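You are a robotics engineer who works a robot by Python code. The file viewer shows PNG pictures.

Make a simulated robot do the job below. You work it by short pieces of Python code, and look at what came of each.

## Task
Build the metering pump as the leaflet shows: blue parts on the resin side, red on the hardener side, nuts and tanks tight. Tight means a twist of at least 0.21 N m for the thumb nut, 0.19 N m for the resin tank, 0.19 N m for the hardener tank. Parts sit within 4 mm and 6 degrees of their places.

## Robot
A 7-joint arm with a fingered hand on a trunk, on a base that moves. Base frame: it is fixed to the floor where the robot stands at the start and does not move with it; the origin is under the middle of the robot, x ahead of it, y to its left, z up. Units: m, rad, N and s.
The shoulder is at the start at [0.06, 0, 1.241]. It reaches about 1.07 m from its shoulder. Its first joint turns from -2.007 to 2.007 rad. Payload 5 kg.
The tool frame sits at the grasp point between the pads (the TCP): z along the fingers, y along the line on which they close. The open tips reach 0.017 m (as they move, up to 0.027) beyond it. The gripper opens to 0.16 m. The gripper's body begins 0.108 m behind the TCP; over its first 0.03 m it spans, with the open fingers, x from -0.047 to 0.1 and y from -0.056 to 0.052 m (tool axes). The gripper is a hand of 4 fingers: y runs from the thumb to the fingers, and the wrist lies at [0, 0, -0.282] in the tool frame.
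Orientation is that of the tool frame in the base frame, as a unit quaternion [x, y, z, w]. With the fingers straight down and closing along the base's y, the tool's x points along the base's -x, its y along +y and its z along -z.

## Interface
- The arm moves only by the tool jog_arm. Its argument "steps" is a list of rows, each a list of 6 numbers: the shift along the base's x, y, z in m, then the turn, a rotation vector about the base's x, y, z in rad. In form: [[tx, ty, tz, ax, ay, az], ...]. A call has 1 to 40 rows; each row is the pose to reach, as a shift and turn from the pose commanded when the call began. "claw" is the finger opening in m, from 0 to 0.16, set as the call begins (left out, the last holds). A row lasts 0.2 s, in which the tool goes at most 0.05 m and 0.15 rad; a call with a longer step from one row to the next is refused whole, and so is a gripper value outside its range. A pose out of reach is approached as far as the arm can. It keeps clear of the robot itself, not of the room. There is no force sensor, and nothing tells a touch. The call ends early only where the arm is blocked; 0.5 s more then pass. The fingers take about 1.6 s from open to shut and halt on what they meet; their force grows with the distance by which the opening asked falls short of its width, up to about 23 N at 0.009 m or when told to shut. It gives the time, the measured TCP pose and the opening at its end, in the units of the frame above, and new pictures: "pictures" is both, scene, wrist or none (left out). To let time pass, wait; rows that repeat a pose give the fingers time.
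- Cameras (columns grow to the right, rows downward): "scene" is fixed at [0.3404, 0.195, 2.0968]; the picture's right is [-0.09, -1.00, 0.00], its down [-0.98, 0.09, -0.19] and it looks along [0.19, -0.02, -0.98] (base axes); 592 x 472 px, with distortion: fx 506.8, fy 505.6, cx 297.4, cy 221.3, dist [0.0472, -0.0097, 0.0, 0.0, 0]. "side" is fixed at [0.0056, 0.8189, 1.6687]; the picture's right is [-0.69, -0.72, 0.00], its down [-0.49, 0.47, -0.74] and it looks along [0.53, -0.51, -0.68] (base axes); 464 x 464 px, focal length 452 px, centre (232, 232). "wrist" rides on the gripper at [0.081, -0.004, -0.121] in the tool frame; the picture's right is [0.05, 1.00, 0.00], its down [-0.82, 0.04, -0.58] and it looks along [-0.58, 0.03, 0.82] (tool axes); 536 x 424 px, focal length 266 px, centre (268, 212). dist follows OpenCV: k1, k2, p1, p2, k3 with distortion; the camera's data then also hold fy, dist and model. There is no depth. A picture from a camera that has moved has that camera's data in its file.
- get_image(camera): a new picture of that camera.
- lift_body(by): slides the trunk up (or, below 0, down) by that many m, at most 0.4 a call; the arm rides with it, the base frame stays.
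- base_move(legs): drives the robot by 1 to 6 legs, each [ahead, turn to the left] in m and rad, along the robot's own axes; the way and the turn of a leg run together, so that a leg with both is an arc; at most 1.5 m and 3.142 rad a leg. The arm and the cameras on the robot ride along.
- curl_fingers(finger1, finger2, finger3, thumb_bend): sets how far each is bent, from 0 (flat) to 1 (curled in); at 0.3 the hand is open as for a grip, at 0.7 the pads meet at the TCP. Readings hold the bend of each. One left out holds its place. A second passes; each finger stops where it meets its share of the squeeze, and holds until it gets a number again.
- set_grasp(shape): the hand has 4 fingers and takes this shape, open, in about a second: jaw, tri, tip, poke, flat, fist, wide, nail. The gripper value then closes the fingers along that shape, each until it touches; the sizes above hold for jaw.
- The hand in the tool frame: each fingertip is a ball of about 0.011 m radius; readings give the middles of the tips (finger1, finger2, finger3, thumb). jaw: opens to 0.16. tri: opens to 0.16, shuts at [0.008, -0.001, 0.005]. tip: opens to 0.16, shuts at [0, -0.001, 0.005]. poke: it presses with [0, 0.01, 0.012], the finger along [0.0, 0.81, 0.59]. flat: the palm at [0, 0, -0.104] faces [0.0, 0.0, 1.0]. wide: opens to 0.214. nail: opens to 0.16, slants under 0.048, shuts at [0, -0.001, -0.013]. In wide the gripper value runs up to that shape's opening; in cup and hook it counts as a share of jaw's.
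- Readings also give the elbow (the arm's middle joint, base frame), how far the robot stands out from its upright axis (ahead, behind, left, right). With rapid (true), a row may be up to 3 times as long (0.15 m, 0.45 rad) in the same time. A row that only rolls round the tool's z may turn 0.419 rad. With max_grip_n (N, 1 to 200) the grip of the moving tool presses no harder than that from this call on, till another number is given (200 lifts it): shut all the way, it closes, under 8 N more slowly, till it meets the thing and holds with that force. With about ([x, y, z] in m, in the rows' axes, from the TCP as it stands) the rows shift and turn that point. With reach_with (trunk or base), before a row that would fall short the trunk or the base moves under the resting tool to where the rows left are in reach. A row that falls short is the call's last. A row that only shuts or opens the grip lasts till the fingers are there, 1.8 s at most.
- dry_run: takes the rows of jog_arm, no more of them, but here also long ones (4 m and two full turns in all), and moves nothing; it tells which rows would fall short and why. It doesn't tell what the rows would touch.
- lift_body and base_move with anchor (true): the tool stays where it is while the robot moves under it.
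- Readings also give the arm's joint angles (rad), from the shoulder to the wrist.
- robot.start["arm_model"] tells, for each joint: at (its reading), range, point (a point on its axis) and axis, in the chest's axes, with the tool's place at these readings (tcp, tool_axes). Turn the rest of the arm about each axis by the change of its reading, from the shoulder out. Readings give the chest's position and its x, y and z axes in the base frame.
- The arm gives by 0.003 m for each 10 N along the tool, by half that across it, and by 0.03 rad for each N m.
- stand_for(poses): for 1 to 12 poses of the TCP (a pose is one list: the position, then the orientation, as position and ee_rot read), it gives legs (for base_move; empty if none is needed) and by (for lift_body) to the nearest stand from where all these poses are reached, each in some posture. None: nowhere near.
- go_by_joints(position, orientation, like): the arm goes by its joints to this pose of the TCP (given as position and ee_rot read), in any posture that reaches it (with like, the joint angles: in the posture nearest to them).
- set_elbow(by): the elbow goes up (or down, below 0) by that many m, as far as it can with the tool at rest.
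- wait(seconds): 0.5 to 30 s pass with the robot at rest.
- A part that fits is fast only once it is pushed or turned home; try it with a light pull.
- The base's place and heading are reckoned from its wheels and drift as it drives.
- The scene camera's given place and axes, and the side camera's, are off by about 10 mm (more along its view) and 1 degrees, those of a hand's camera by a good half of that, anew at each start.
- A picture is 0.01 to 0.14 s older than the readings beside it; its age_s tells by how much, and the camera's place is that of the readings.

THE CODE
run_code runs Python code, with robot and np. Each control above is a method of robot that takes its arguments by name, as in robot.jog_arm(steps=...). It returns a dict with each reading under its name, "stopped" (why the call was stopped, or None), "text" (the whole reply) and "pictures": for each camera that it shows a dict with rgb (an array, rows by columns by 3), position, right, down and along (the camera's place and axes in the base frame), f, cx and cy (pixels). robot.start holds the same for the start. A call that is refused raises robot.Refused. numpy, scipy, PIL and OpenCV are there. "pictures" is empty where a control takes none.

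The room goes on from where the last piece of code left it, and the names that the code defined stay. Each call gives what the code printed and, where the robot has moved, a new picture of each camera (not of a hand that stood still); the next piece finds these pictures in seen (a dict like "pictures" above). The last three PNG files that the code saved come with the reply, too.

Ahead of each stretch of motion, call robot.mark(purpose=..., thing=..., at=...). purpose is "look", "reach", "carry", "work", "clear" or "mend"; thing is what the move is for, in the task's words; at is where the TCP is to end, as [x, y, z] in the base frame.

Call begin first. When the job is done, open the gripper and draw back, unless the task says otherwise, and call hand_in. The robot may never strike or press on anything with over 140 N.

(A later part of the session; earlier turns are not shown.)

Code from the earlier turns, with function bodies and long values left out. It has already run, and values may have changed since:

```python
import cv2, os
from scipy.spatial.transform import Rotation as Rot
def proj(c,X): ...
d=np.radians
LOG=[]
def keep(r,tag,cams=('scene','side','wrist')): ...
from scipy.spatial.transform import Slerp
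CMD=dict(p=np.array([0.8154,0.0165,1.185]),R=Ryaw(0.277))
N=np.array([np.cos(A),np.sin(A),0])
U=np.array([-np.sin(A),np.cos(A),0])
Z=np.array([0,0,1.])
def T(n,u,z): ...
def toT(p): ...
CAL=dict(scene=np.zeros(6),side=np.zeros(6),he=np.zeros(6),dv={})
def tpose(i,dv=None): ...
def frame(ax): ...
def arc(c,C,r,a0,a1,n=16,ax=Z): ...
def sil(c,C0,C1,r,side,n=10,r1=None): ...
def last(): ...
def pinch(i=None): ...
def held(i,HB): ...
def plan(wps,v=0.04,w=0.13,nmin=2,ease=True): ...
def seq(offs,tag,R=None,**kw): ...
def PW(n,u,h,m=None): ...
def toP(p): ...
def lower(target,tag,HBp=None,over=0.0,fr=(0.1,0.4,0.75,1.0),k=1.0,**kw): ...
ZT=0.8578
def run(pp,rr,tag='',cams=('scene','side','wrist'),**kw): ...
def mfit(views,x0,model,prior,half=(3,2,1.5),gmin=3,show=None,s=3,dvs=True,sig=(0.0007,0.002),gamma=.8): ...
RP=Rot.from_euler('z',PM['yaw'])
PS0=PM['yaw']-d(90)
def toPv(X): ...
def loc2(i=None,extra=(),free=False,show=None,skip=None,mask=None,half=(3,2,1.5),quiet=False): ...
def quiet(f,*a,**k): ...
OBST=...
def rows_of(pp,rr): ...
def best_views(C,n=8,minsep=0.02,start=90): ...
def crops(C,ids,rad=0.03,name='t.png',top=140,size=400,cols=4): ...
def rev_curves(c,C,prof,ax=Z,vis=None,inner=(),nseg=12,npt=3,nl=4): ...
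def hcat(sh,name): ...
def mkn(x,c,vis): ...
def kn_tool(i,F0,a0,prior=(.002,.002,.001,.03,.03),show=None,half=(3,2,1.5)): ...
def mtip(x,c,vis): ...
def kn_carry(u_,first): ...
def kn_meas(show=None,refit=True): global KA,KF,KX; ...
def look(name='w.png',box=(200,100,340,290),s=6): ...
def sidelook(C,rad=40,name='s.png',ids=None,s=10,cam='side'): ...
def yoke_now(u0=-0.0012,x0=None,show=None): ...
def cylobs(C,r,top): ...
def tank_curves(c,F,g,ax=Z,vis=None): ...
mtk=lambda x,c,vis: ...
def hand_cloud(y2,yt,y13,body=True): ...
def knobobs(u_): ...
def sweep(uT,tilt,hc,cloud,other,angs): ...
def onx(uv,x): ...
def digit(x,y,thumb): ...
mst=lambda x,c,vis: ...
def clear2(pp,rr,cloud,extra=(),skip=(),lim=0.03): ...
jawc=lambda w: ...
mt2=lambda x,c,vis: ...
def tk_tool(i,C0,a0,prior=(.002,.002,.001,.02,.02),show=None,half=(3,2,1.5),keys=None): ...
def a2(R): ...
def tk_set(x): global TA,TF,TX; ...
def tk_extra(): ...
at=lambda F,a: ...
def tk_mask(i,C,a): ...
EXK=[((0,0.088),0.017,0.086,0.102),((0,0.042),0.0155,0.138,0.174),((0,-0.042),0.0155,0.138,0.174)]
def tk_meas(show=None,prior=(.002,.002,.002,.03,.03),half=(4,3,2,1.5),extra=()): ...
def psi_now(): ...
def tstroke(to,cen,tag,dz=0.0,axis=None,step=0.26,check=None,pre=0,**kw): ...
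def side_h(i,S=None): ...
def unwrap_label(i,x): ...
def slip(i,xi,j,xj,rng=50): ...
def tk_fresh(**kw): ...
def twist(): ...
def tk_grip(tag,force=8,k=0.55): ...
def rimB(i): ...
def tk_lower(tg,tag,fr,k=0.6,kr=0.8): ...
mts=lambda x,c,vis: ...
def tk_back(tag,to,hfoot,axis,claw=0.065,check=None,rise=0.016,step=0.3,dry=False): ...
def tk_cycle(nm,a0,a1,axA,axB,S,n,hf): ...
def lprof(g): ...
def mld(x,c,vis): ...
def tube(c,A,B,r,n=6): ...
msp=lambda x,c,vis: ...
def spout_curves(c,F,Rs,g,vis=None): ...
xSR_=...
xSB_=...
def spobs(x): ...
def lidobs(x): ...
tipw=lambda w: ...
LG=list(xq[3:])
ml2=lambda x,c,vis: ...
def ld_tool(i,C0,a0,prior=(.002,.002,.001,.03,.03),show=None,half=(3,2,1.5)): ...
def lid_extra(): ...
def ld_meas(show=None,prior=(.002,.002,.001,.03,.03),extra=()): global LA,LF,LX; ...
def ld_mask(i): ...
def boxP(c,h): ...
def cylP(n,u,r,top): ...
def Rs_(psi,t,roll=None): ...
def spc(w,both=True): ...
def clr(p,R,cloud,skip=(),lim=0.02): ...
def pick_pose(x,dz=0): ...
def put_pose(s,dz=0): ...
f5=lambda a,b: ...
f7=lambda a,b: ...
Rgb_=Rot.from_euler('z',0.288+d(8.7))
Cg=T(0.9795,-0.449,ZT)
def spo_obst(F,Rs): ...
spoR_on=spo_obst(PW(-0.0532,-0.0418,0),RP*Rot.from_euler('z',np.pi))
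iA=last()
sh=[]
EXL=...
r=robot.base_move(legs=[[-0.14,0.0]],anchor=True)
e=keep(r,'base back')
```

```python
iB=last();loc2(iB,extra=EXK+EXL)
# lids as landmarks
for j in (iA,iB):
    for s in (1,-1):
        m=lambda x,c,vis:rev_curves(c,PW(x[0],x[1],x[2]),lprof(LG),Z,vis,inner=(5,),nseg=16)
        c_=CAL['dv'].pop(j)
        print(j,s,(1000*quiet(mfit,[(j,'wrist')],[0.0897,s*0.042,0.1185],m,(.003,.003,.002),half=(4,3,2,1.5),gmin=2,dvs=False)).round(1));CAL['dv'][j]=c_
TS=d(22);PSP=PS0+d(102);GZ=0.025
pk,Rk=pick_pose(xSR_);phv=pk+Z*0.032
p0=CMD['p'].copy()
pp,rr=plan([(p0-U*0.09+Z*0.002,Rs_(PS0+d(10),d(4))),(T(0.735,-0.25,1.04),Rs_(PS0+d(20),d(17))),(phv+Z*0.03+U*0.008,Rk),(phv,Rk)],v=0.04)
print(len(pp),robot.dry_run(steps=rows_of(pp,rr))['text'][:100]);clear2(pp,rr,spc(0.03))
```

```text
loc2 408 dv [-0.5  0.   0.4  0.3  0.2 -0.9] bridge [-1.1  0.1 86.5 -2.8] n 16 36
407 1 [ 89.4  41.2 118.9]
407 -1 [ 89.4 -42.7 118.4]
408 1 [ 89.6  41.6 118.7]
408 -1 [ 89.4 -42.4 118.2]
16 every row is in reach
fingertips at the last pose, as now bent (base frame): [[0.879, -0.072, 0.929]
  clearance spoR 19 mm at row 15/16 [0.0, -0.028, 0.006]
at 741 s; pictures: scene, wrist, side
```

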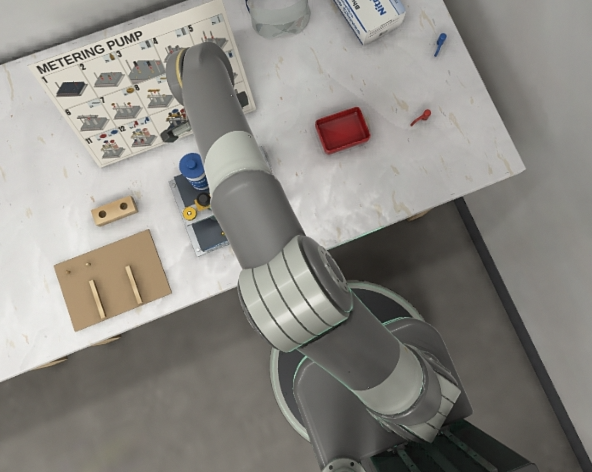

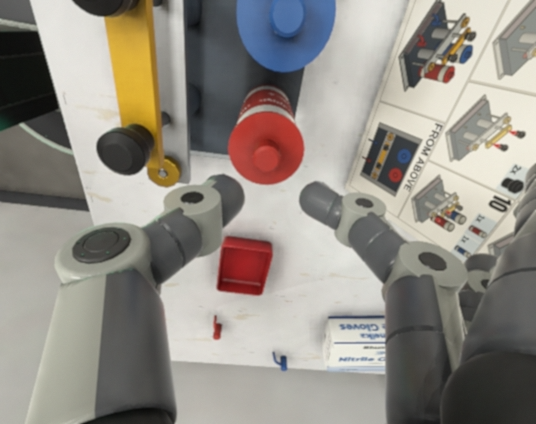

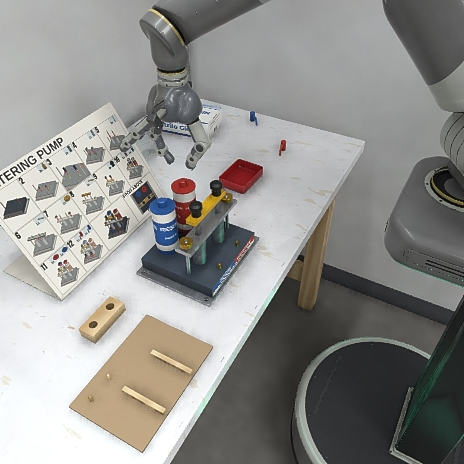

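```python
run(pp,rr,'spoR hover')
i=last();sh=[]
SG=xSR_[3:].copy()
ms2=lambda x,c,vis:spout_curves(c,T(x[0],x[1],ZT),Rot.from_euler('z',0.288+x[2]),SG,vis)
xs=mfit([(i,'wrist')],xSR_[:3],ms2,(.004,.004,.05),half=(6,4,3,2,1.5),gmin=2,dvs=False,show=sh,s=8);hcat(sh,'t.png');print(xs,xSR_[:3],toT(pinch()))
```

```text
# 409 spoR hover pos [ 0.8062 -0.1775  0.9215] w 0.0286 stopped None
   dev mm [2.6 1.6 0. ] rot [ 0.0031 -0.0009  0.0017] q [0.23, 0.81, -0.353, 1.789, 0.133, 0.286, -1.121] t 745.1
mfit [ 0.7196 -0.4031  1.7639] sd [0.1  0.17 3.3 ] n [45]
[ 0.7196 -0.4031  1.7639] [ 0.7208 -0.4024  1.7613] [ 0.7237 -0.4016  0.9146]
at 745 s; pictures: scene, wrist, side, t.png
```

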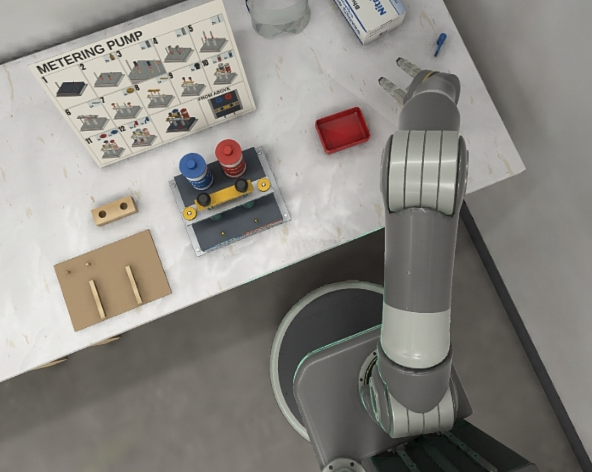

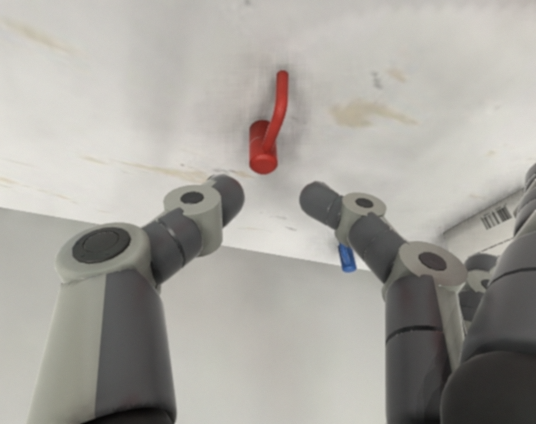

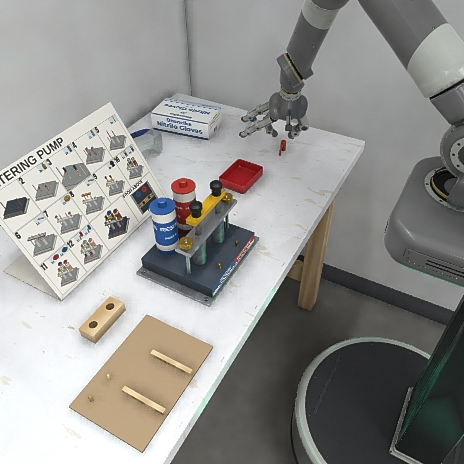

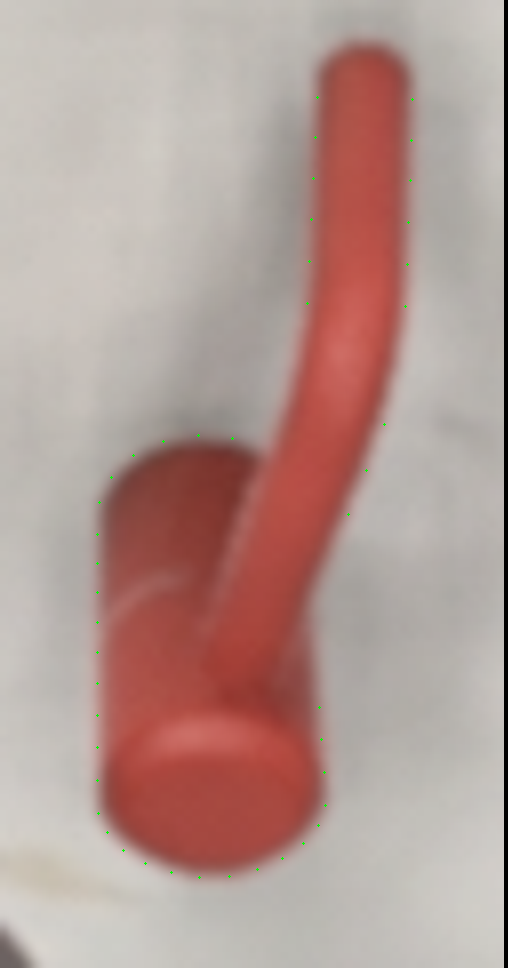

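```python
HS=np.array([0.0005,-0.0012,0.0072])
lower(T(xs[0],xs[1],ZT+GZ),'spoR straddle',HBp=HS,fr=(0.2,0.55,0.85,1.0),k=0.2)
i=last();sh=[]
xs=mfit([(i,'wrist')],xs,ms2,(.002,.002,.03),half=(4,3,2,1.5),gmin=2,dvs=False,show=sh,s=8);hcat(sh,'t.png')
p,R=tpose(i);print(xs,'grip point in tool',(1000*R.inv().apply(T(xs[0],xs[1],ZT+GZ)-p)).round(1),LOG[i]['r']['fingertips'])
```

```text
# 410 spoR straddle pos [ 0.8067 -0.1801  0.888 ] w 0.0286 stopped None
   dev mm [ 5.2  1.2 -2. ] rot [ 0.0031 -0.0009  0.0017] q [0.26, 0.876, -0.321, 1.772, 0.152, 0.223, -1.105] t 746.4
mfit [ 0.7204 -0.4041  1.7599] sd [0.1  0.18 3.34] n [45]
[ 0.7204 -0.4041  1.7599] grip point in tool [ 0.4 -2.2  4.8] [[0.03, 0.1245, -0.0152], [-0.0001, 0.0247, 0.0074], [-0.0301, 0.1244, -0.0153], [-0.0004, -0.0278, 0.0037]]
at 746 s; pictures: scene, wrist, side, t.png
```

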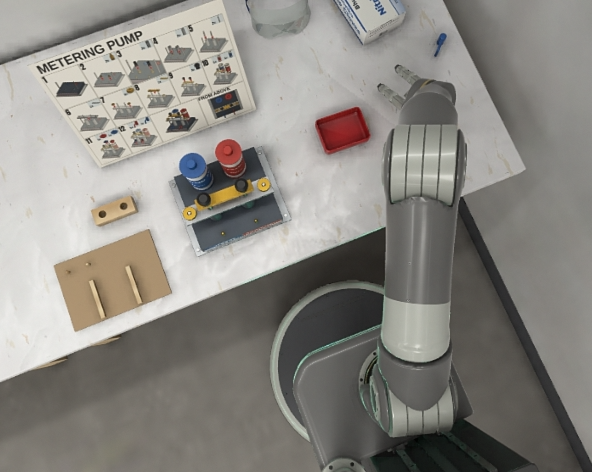

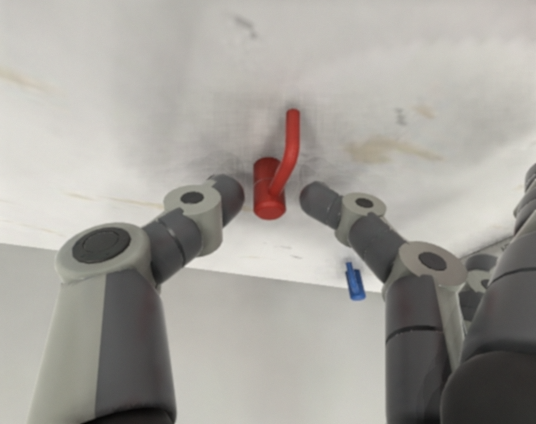

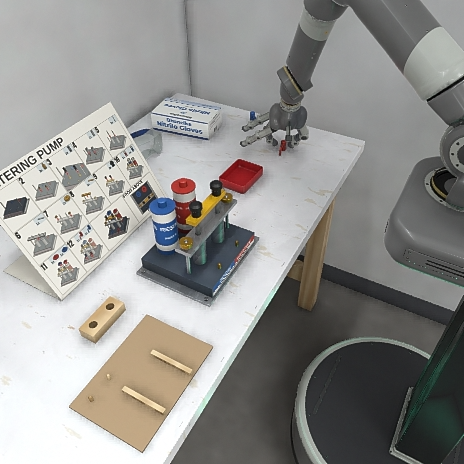

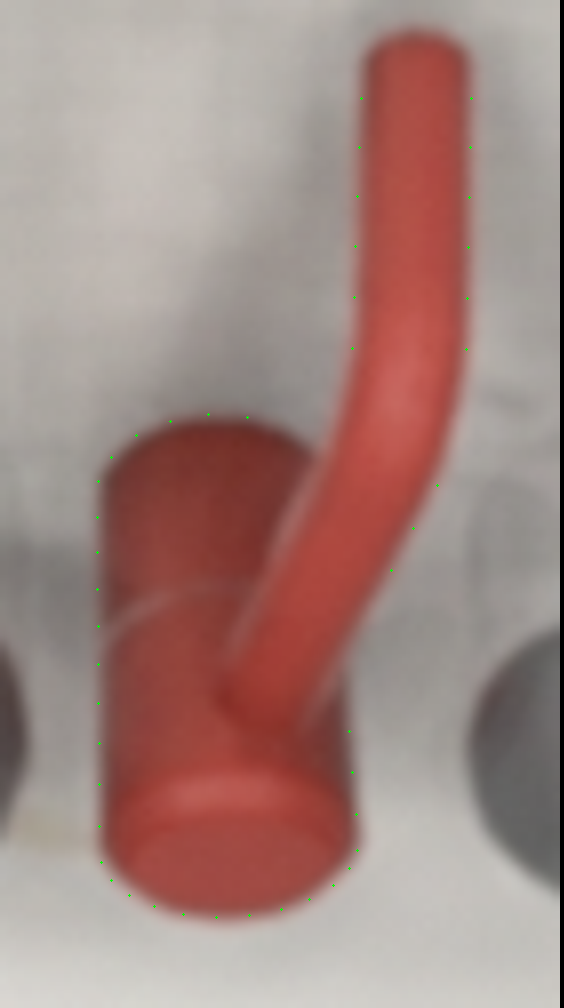

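```python
CMD['p']=CMD['p']+np.array([0.004,0.0009,-0.0012])
tg=T(xs[0],xs[1]+0.0007,ZT+0.0245);o=tg-held(last(),HS);print((1000*toT(o)).round(1))
seq([o*0.8,o]+[o]*4,'spoR close',claw=0.0,max_grip_n=6)
def sp_tool(i,x0,prior=(.002,.002,.002,.05,.05,.05),show=None,half=(3,2,1.5),R0_=None):
    # x: grip point (axis, height GZ) in tool, rotation vector applied to nominal SR0
    def m(x,c,vis):
        Rs=Rot.from_rotvec(x[3:])*SR0;return spout_curves(c,x[:3]-Rs.apply([0,0,GZ]),Rs,SG,vis)
    return mfit([(i,'tool')],x0,m,prior,half=half,gmin=2,dvs=False,show=show,s=8)
p,R=tpose(last());SR0=R.inv()*Rot.from_euler('z',0.288+xs[2]);print(SR0.as_matrix().round(3))
sh=[];SX=sp_tool(last(),np.r_[HS,0,0,0],prior=(.001,.002,.001,.03,.03,.03),show=sh);hcat(sh,'t.png');print(LOG[-1]['r']['fingertips'])
```

```text
[-1.3  0.9  1.7]
# 411 spoR close pos [ 0.8026 -0.1808  0.8896] w 0.0142 stopped None
   dev mm [-1.4 -0.9 -0.9] rot [ 0.0031 -0.0009  0.0017] q [0.26, 0.867, -0.323, 1.782, 0.152, 0.22, -1.105] t 748.0
[[ 0.907  0.193 -0.373]
 [ 0.229 -0.972  0.054]
 [-0.352 -0.135 -0.926]]
mfit [ 0.0003  0.0002  0.006  -0.0015 -0.0181 -0.0184] sd [ 0.41  0.2   0.64  9.7  13.66  6.35] n [34]
[[0.03, 0.1077, -0.0022], [-0.0003, 0.0173, 0.0063], [-0.031, 0.1081, -0.0021], [-0.0012, -0.0196, 0.0036]]
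at 748 s; pictures: scene, wrist, side, t.png
```

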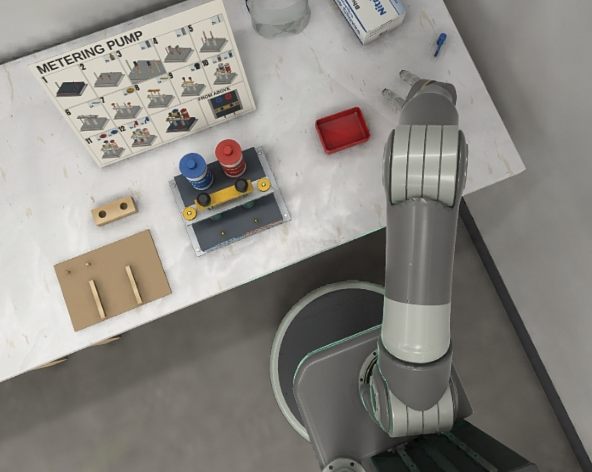

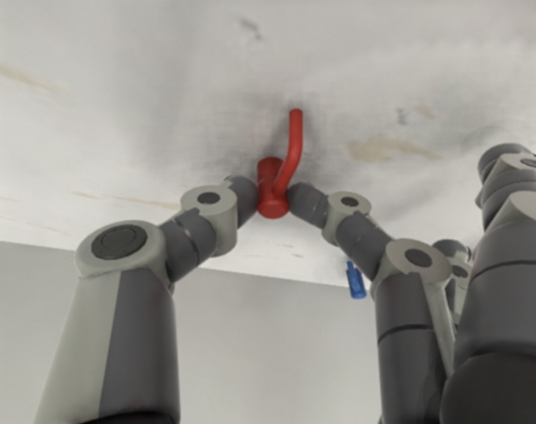

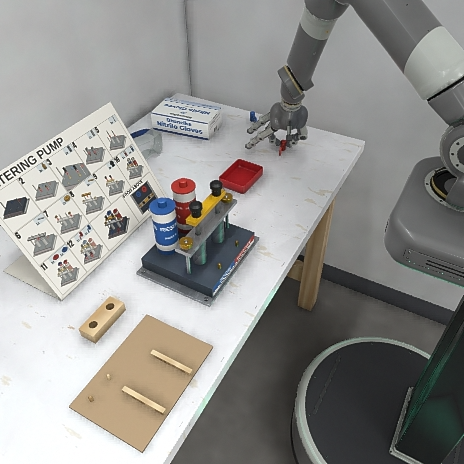

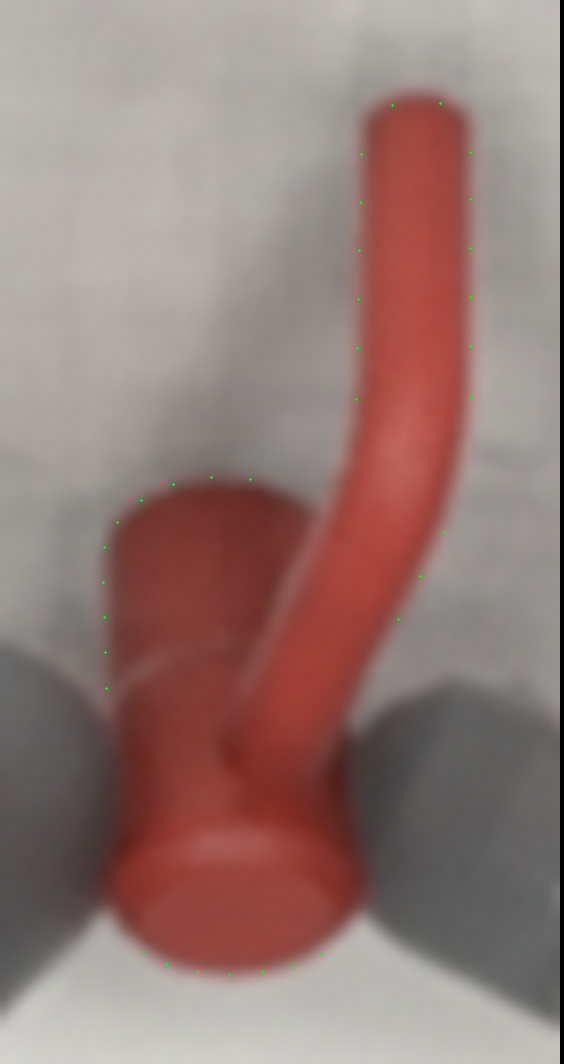

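```python
OBST.pop('spoR',None)
robot.mark(purpose='carry',thing='red spout',at=[float(v) for v in put_pose(-1)[0]])
seq([Z*0.004,Z*0.013,Z*0.028,Z*0.04],'spoR lift',max_grip_n=8)
sh=[];SX=sp_tool(last(),SX,prior=(.001,.002,.001,.05,.05,.05),show=sh);hcat(sh,'t.png');print(LOG[-1]['r']['fingertips'])
sidelook(pinch(),rad=24,name='s.png',s=16)
```

```text
# 412 spoR lift pos [ 0.8036 -0.1793  0.931 ] w 0.0134 stopped None
   dev mm [-0.4  0.6  0.5] rot [ 0.0031 -0.0009  0.0017] q [0.218, 0.789, -0.374, 1.801, 0.166, 0.298, -1.164] t 749.3
mfit [ 0.0009  0.0006  0.0051  0.0268 -0.0364 -0.0257] sd [ 0.23  0.2   0.46 10.13 11.2   6.05] n [35]
[[0.0305, 0.1001, 0.0029], [-0.0003, 0.0173, 0.0063], [-0.0299, 0.0957, 0.0042], [-0.0012, -0.0196, 0.0036]]
at 749 s; pictures: scene, wrist, side, t.png, s.png
```

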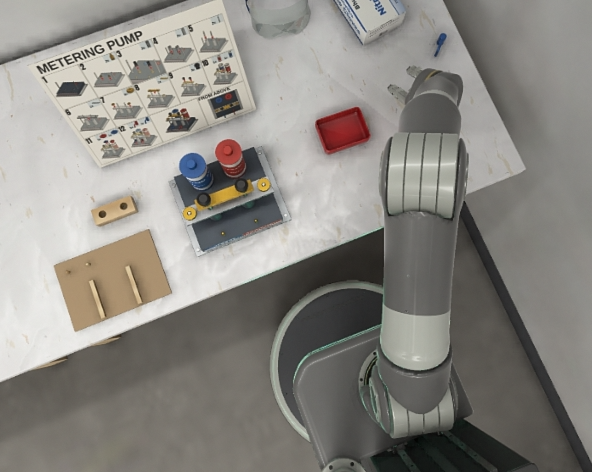

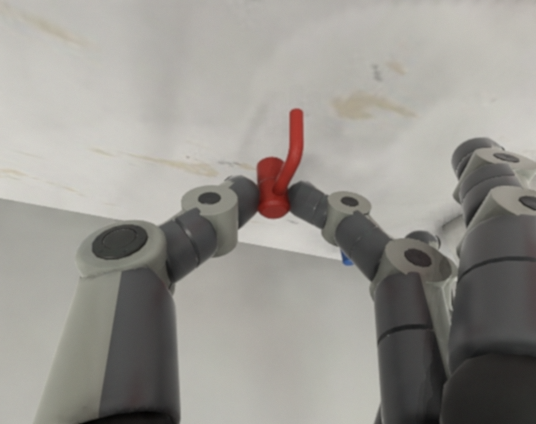

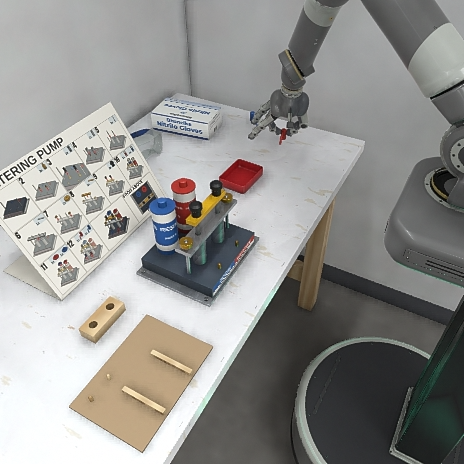

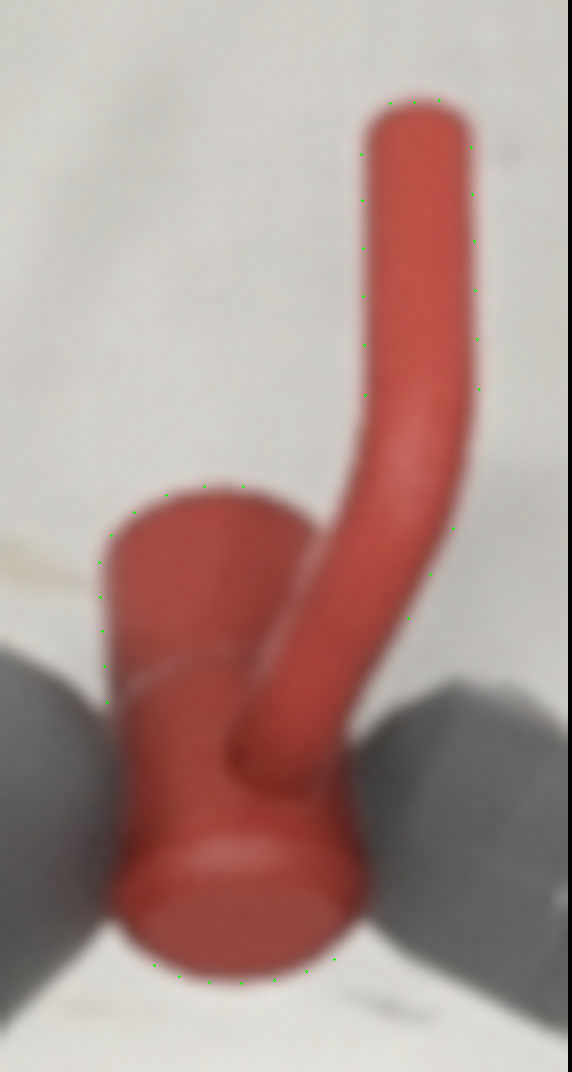

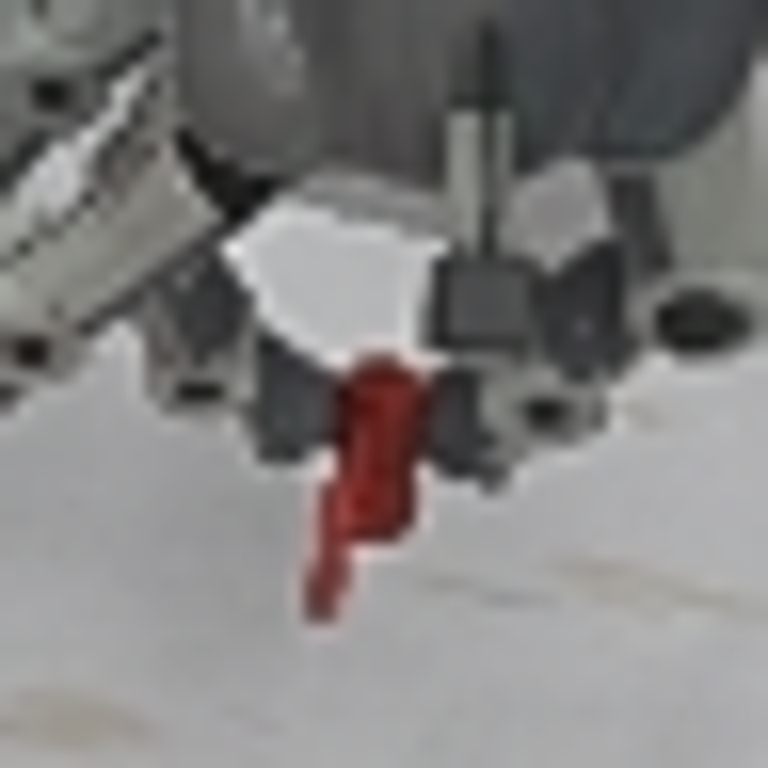

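```python
vs=best_views(T(0.7208,-0.4024,ZT+0.015),n=12,start=320);print(vs)
crops(T(0.7208-0.004,-0.4024+0.018,ZT+0.015),[v[0] for v in vs][:12],rad=0.04,name='a.png',top=230)
vs2=best_views(T(0.8967,-0.5237,ZT+0.015),n=8,start=320);print(vs2)
crops(T(0.8967-0.013,-0.5237+0.012,ZT+0.015),[v[0] for v in vs2],rad=0.04,name='b.png',top=230)
```

```text
[(410, np.float64(0.151)), (409, np.float64(0.175)), (385, np.float64(0.227)), (405, np.float64(0.648)), (323, np.float64(0.658)), (408, np.float64(0.674)), (396, np.float64(0.725)), (392, np.float64(0.734)), (398, np.float64(0.743))]
[(374, np.float64(0.763)), (405, np.float64(0.773)), (408, np.float64(0.794)), (323, np.float64(0.801)), (396, np.float64(0.849)), (392, np.float64(0.856)), (398, np.float64(0.865))]
at 749 s; pictures: a.png, b.png
```

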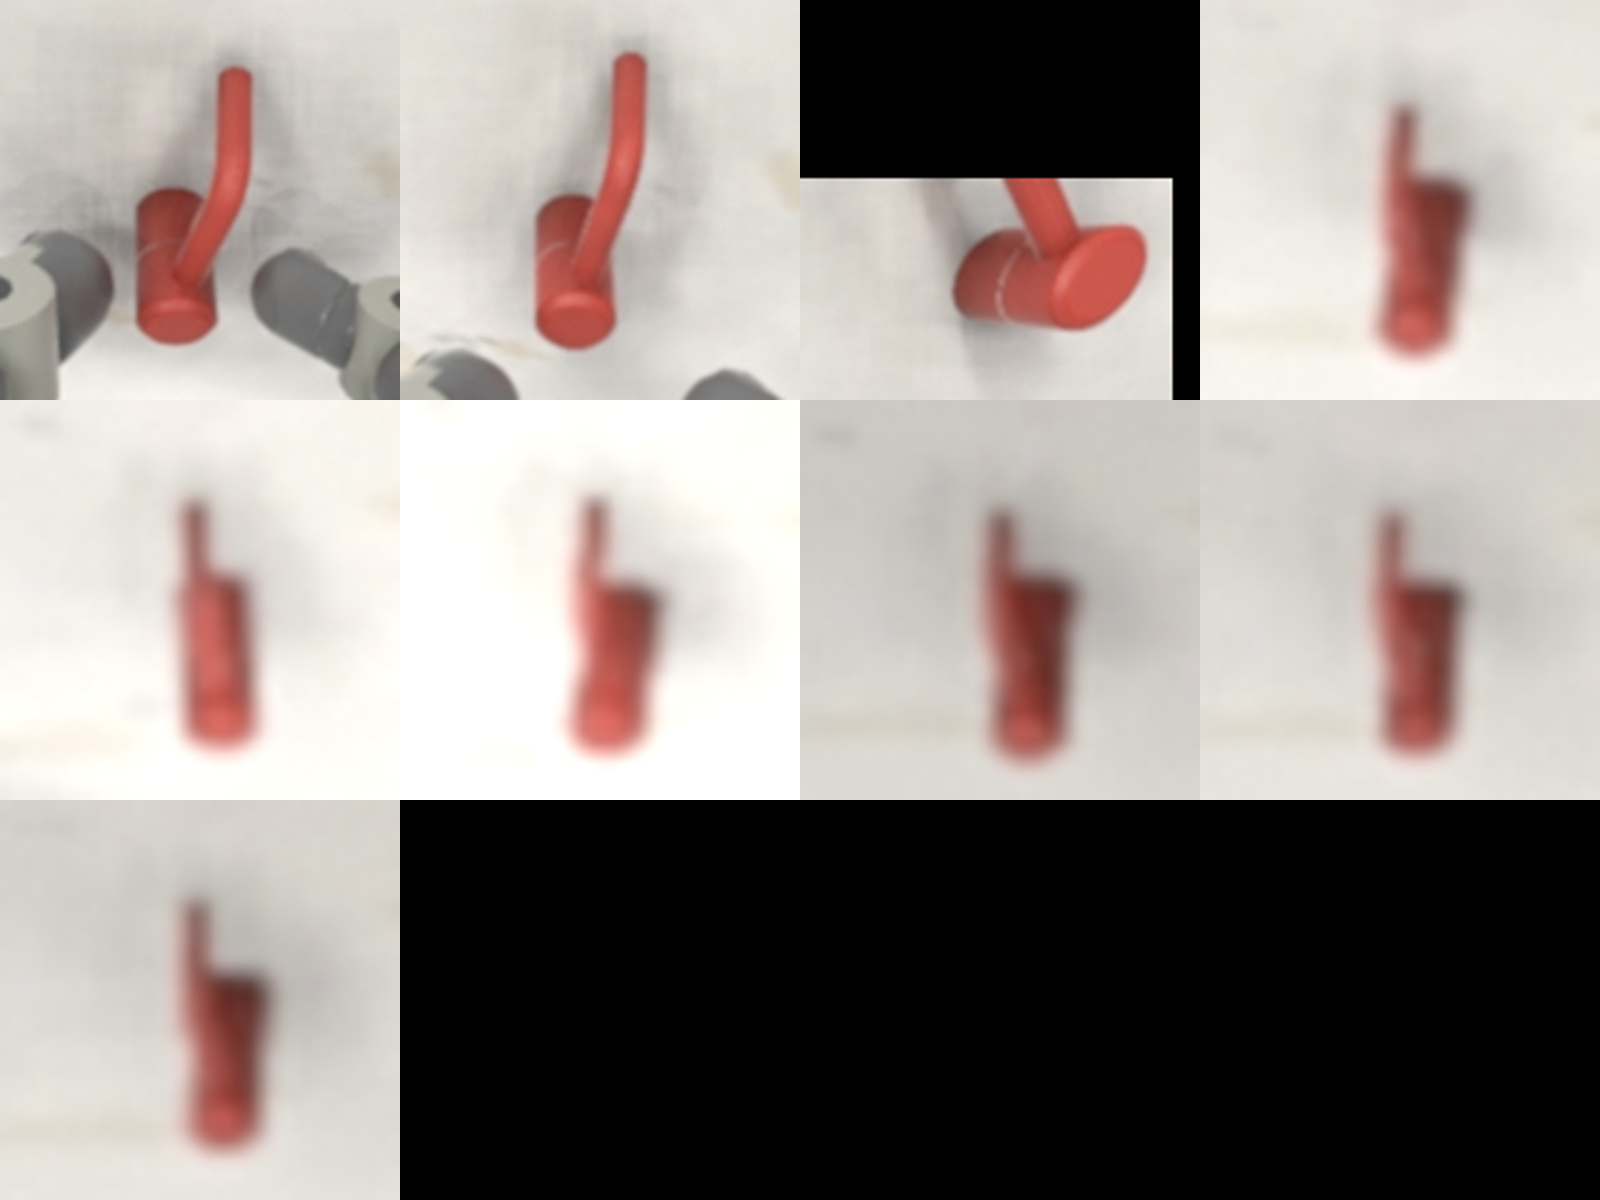

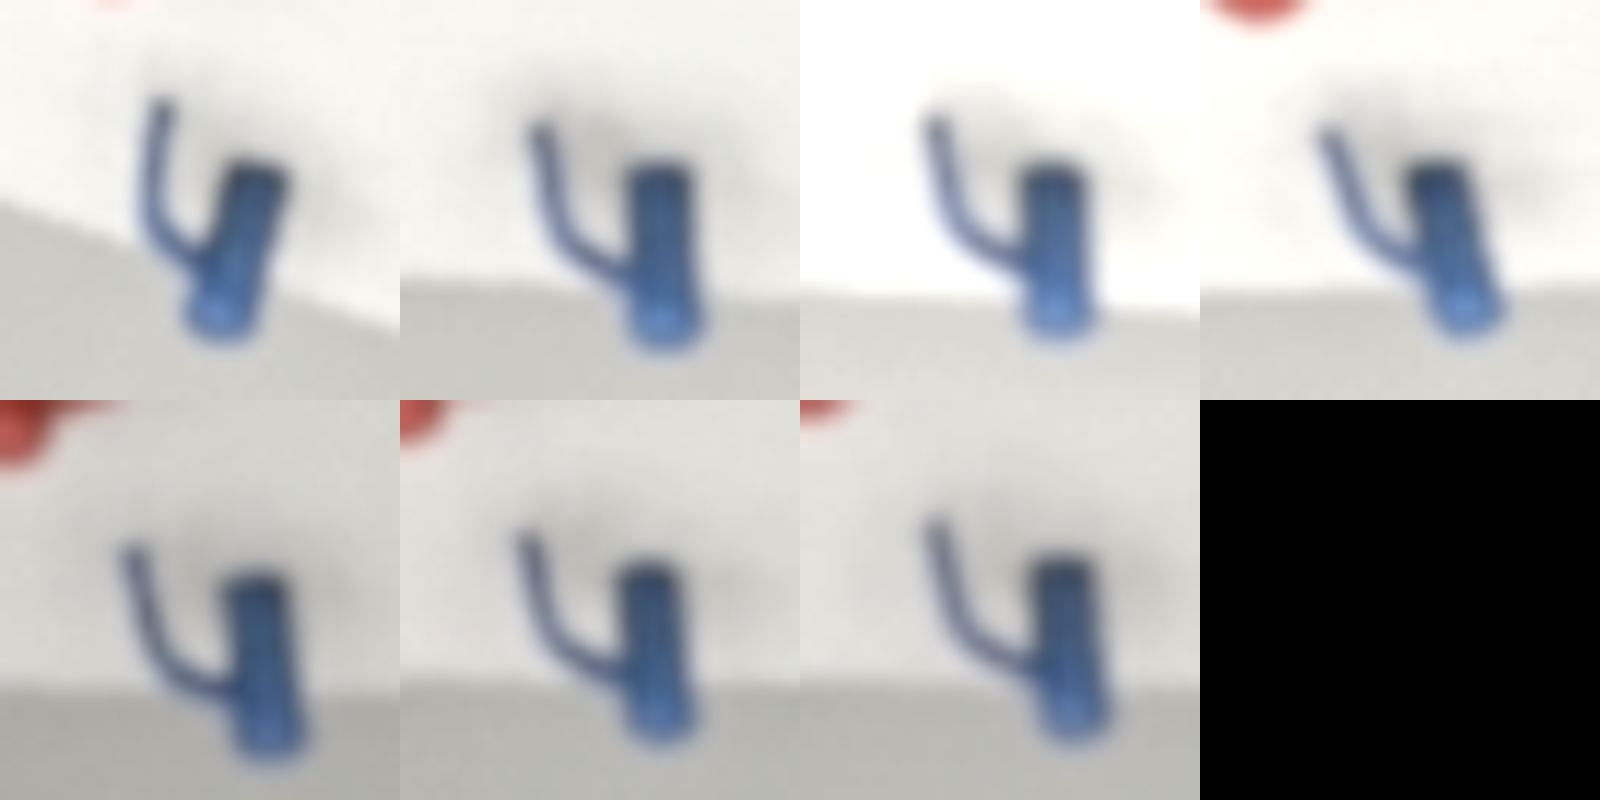

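```python
def spout2(c,F,Rs,g,vis=None):
    e1,e2,e3=Rs.as_matrix().T;rb,H,z0,x1,z1,x2,z2,rt,b=g
    P0=F+e1*rb+e3*z0;P1=F+e1*x1+e3*z1;P2=F+e1*x2+e3*z2;t0=frame(P1-P0);t1=frame(P2-P1);A=P1-t0*b;B=P1+t1*b
    s=np.linspace(0,1,9)[:,None]
    C=np.vstack([P0+(A-P0)*np.linspace(0.2,0.9,6)[:,None],(1-s)**2*A+2*s*(1-s)*P1+s*s*B,B+(P2-B)*np.linspace(0.12,0.88,6)[:,None]])
    Tn=np.vstack([np.tile(t0,(6,1)),(1-s)*t0+s*t1,np.tile(t1,(6,1))]);S=np.cross(Tn,c['position']-C);S/=np.linalg.norm(S,axis=1)[:,None]
    out={'top':arc(c,F+e3*H,rb-0.0004,105,255,15,e3),'foot':arc(c,F,rb,-75,75,15,e3),'bl':sil(c,F+e3*0.002,F+e3*(H-0.002),rb,1,15),'br':sil(c,F+e3*0.002,F+e3*(H-0.002),rb,-1,15),'a0':C+rt*S,'a1':C-rt*S,'end':arc(c,P2,rt,-55,55,6,t1)}
    if vis is None:
        hb=cv2.convexHull(proj(c,np.vstack([arc(c,F+e3*z,rb,0,360,24,e3) for z in (0,H)])).astype(np.float32))
        hn=proj(c,np.vstack([P0+rt*S[0],C+rt*S,P2+rt*S[-1],P2-rt*S[-1],(C-rt*S)[::-1],P0-rt*S[0]])).astype(np.float32)
        vis=[]
        for k,q in out.items():
            h_=hn if k in('top','foot','bl','br') else hb
            for j0 in range(0,len(q),3):
                if max(cv2.pointPolygonTest(h_,(float(p_[0]),float(p_[1])),True) for p_ in proj(c,q[j0:j0+3]))<-1.2: vis.append((k,j0))
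    return {(k,j0):out[k][j0:j0+3] for k,j0 in vis}
m3=lambda x,c,vis:spout2(c,T(x[0],x[1],ZT+x[3]),Rot.from_euler('z',0.288+x[2]),x[4:],vis)
sh=[];xg=mfit([(j,'wrist') for j in (409,410,385,391,399,400)]+[(407,'scene')],[0.7204,-0.4032,1.761,0.0003,0.0084,0.0315,0.0247,0.0355,0.0246,0.0425,0.0028,0.0033,0.008],m3,(.002,.002,.05,.0006,.001,.002,.002,.003,.003,.003,.003,.001,.004),half=(3,2,1.5,1.5),gmin=2,show=sh,s=7)
hcat(sh[:4],'t.png');SG2=xg[4:].copy()
def sp_tool(i,x0,prior=(.002,.002,.002,.05,.05,.05),show=None,half=(3,2,1.5)):
    def m(x,c,vis):
        Rs=Rot.from_rotvec(x[3:])*SR0;return spout2(c,x[:3]-Rs.apply([0,0,GZ]),Rs,SG2,vis)
    return mfit([(i,'tool')],x0,m,prior,half=half,gmin=2,dvs=False,show=show,s=8)
SR0=tpose(410)[1].inv()*Rot.from_euler('z',0.288+xg[2])
sh=[]
for j in (410,411,412):
    p,R=tpose(j);x0=np.r_[R.inv().apply(T(xg[0],xg[1],ZT+xg[3]+GZ)-p) if j==410 else [0.0007,0.0002,0.0056],0,0,0];print(x0);SX=sp_tool(j,x0,prior=(.001,.002,.001,.05,.05,.05),show=sh)
hcat(sh,'u.png')
```

```text
mfit [ 0.7207 -0.4032  1.7586  0.0002  0.0088  0.0316  0.0251  0.0355  0.0245  0.0414  0.003   0.0033  0.007 ] sd [0.21 0.29 7.66 0.46 0.04 0.18 0.45 0.75 0.84 0.64 1.   0.04 1.48] n [87, 84, 50, 32, 20, 17, 82]
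[ 0.001  -0.0016  0.0044  0.      0.      0.    ]
mfit [ 0.0006 -0.0021  0.0041 -0.0005  0.0006  0.    ] sd [0.15 0.07 0.32 5.31 6.99 2.65] n [84]
[0.0007 0.0002 0.0056 0.     0.     0.    ]
mfit [ 0.0001  0.0001  0.0058 -0.0105 -0.0064 -0.0125] sd [0.16 0.14 0.35 6.22 7.54 4.28] n [64]
[0.0007 0.0002 0.0056 0.     0.     0.    ]
mfit [ 0.0002  0.0002  0.0057  0.007  -0.0081 -0.0102] sd [0.16 0.14 0.35 6.39 7.27 4.15] n [64]
at 749 s; pictures: u.png
```

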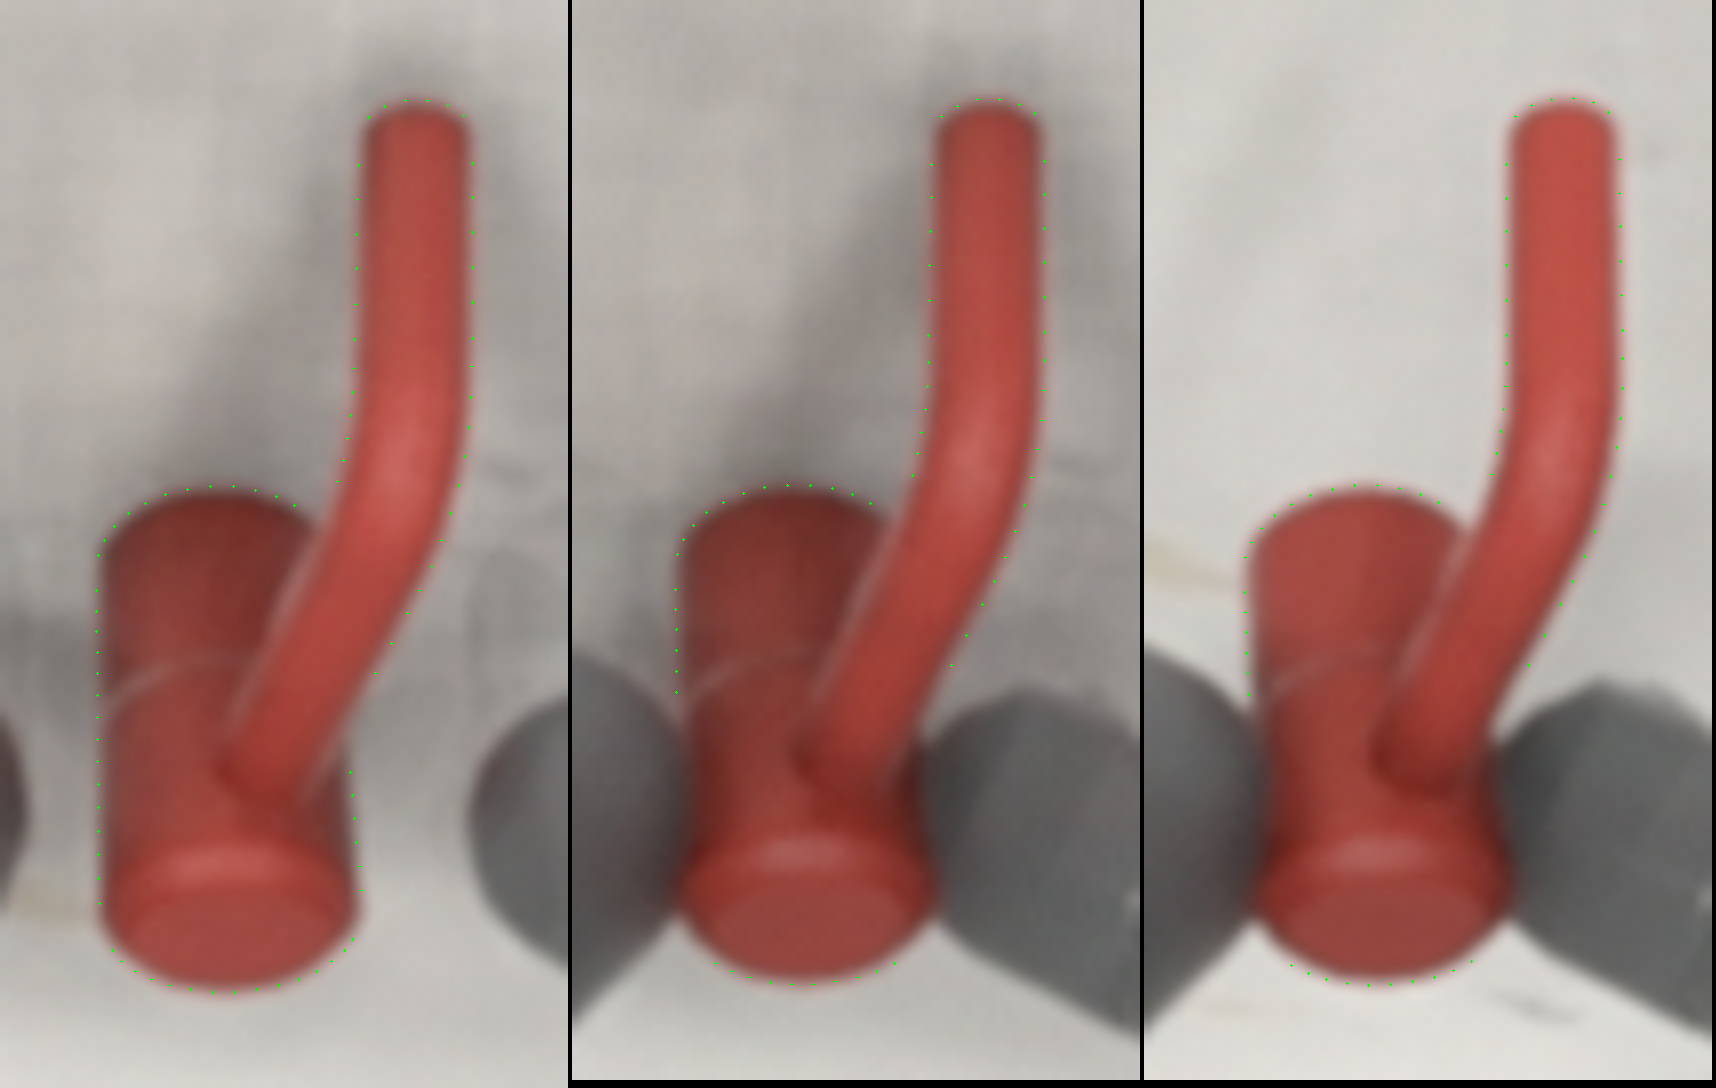

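```python
def sp_state():
    Rs=Rot.from_rotvec(SX[3:])*SR0;return Rs,SX[:3]-Rs.apply([0,0,GZ])
def sp_extra():
    Rs,F=sp_state();return [(F+Rs.apply(v),r) for v,r in (((0,0,0.006),0.0088),((0,0,0.016),0.0088),((0,0,0.026),0.0088),((0.02,0,0.025),0.0035),((0.034,0,0.023),0.0035),((0.039,0,0.012),0.0035),((0.0414,0,0.004),0.0035))]
RFRONT=RP*Rot.from_euler('z',np.pi)
def sp_goal(s,h):
    Rs,F=sp_state();R=RFRONT*Rs.inv();return PW(-0.0532,s*0.0418,h)-R.apply(F),R
ph,Rb=sp_goal(-1,0.0235);p0=CMD['p'].copy();Rc=CMD['R'];sl=Slerp([0,1],Rot.concatenate([Rc,Rb]))
print(toP(ph),np.degrees((Rb*put_pose(-1)[1].inv()).as_rotvec()))
wps=[(T(0.69,-0.35,0.975),sl(0.2)),(T(0.61,-0.16,0.99),sl(0.7)),(PW(-0.08,-0.10,0.078),sl(1.0)),(ph+Z*0.01-N*0.003-U*0.003,Rb),(ph,Rb)]
pp,rr=plan(wps,v=0.038)
print(len(pp),robot.dry_run(steps=rows_of(pp,rr))['text'][:200]);clear2(pp,rr,spc(0.014),extra=sp_extra())
print([round(float(np.linalg.norm(toT(pp[j]+rr[j].apply([0,0,-0.282]))-[0.191,-0.039,1.241])),3) for j in range(len(pp))])
```

```text
[-0.0549 -0.0428  0.0538] [ 0.3356  0.8778 -0.1811]
17 would fall short: row 12 (row 12: joint 4 at its end (1 is at the shoulder); short by 0.03 m and 0.052 rad; another posture of the arm reaches the last pose; with reach_with the robot looks for a plac
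  clearance bridge 15 mm at row 15/17 [-0.03, 0.084, 0.008]
  clearance nutR 22 mm at row 16/17 [-0.014, -0.04, -0.007]
  clearance barB 16 mm at row 16/17 [-0.034, 0.086, 0.016]
  clearance nipR 7 mm at row 16/17 [0.007, -0.001, 0.023]
  clearance block 21 mm at row 16/17 [0.007, -0.001, 0.023]
  clearance barR 23 mm at row 16/17 [0.0, -0.02, 0.006]
  clearance pisB 28 mm at row 16/17 [-0.034, 0.086, 0.016]
  clearance nutB 30 mm at row 16/17 [-0.03, 0.107, -0.001]
[0.531, 0.502, 0.474, 0.444, 0.414, 0.385, 0.36, 0.34, 0.323, 0.308, 0.297, 0.292, 0.297, 0.312, 0.33, 0.339, 0.342]
at 749 s; pictures: scene, wrist, side
```

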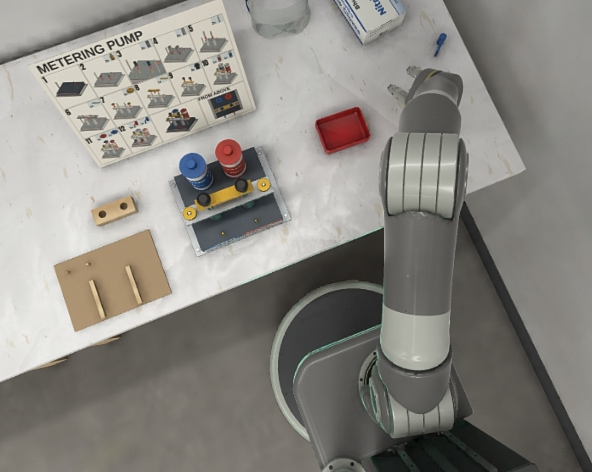

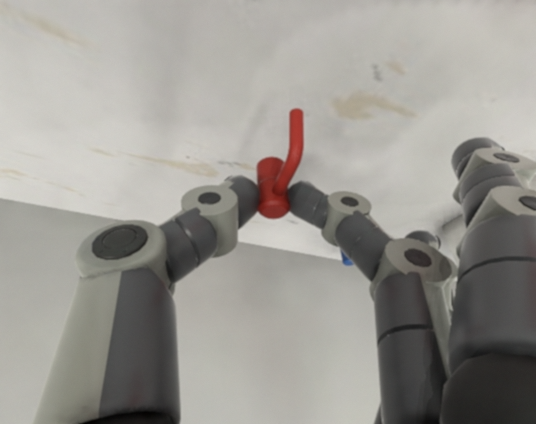

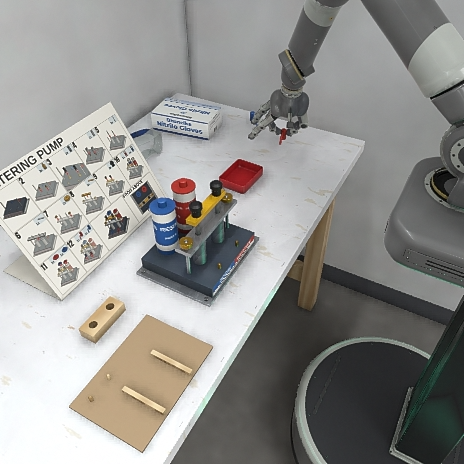

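```python
def wd(pp,rr): return np.array([np.linalg.norm(toT(pp[j]+rr[j].apply([0,0,-0.282]))-[0.191,-0.039,1.241]) for j in range(len(pp))])
wps=[(T(0.70,-0.35,0.965),Rs_(PS0+d(38),d(18))),(PW(-0.055,-0.30,0.075),Rs_(PS0+d(82),d(9))),(PW(-0.07,-0.165,0.07),Rs_(PS0+d(102),d(8))),(PW(-0.064,-0.08,0.066),Rs_(PS0+d(102),d(16))),(ph+Z*0.006-N*0.002-U*0.003,Rb),(ph,Rb)]
pp,rr=plan(wps,v=0.038)
print(len(pp),robot.dry_run(steps=rows_of(pp,rr))['text'][:200]);clear2(pp,rr,spc(0.014),extra=sp_extra())
print(wd(pp,rr).round(3));print((toPv(pp)*1000).round(0))
```

```text
18 every row is in reach
fingertips at the last pose, as now bent (base frame): [[0.487, 0.341, 0.943], [0.554, 0.283, 0.946], [0.539, 0.363, 0.963], [0.571, 0.251, 0.945]]
  clearance bridge 15 mm at row 10/18 [-0.03, 0.124, -0.014]
  clearance nutR 22 mm at row 17/18 [-0.014, -0.04, -0.007]
  clearance barR 23 mm at row 17/18 [0.0, -0.02, 0.006]
  clearance barB 16 mm at row 17/18 [-0.034, 0.086, 0.016]
  clearance nipR 7 mm at row 17/18 [0.007, -0.001, 0.023]
  clearance block 21 mm at row 17/18 [0.007, -0.001, 0.023]
  clearance pisB 28 mm at row 17/18 [-0.034, 0.086, 0.016]
  clearance nutB 30 mm at row 17/18 [-0.03, 0.107, -0.001]
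[0.538 0.522 0.506 0.488 0.468 0.449 0.431 0.416 0.404 0.392 0.381 0.376 0.375 0.36  0.351 0.344 0.339 0.342]
[[  41. -529.   44.]
 [  33. -508.   62.]
 [  23. -484.   69.]
 [  12. -457.   71.]
 [  -2. -429.   72.]
 [ -17. -400.   73.]
 [ -31. -369.   74.]
 [ -44. -337.   75.]
 [ -54. -305.   75.]
 [ -61. -272.   75.]
 [ -66. -236.   73.]
 [ -69. -200.   72.]
 [ -70. -164.   70.]
 [ -69. -128.   69.]
 [ -66.  -93.   67.]
 [ -61.  -61.   64.]
 [ -57.  -46.   60.]
 [ -55.  -43.   54.]]
at 749 s; pictures: scene, wrist, side
```

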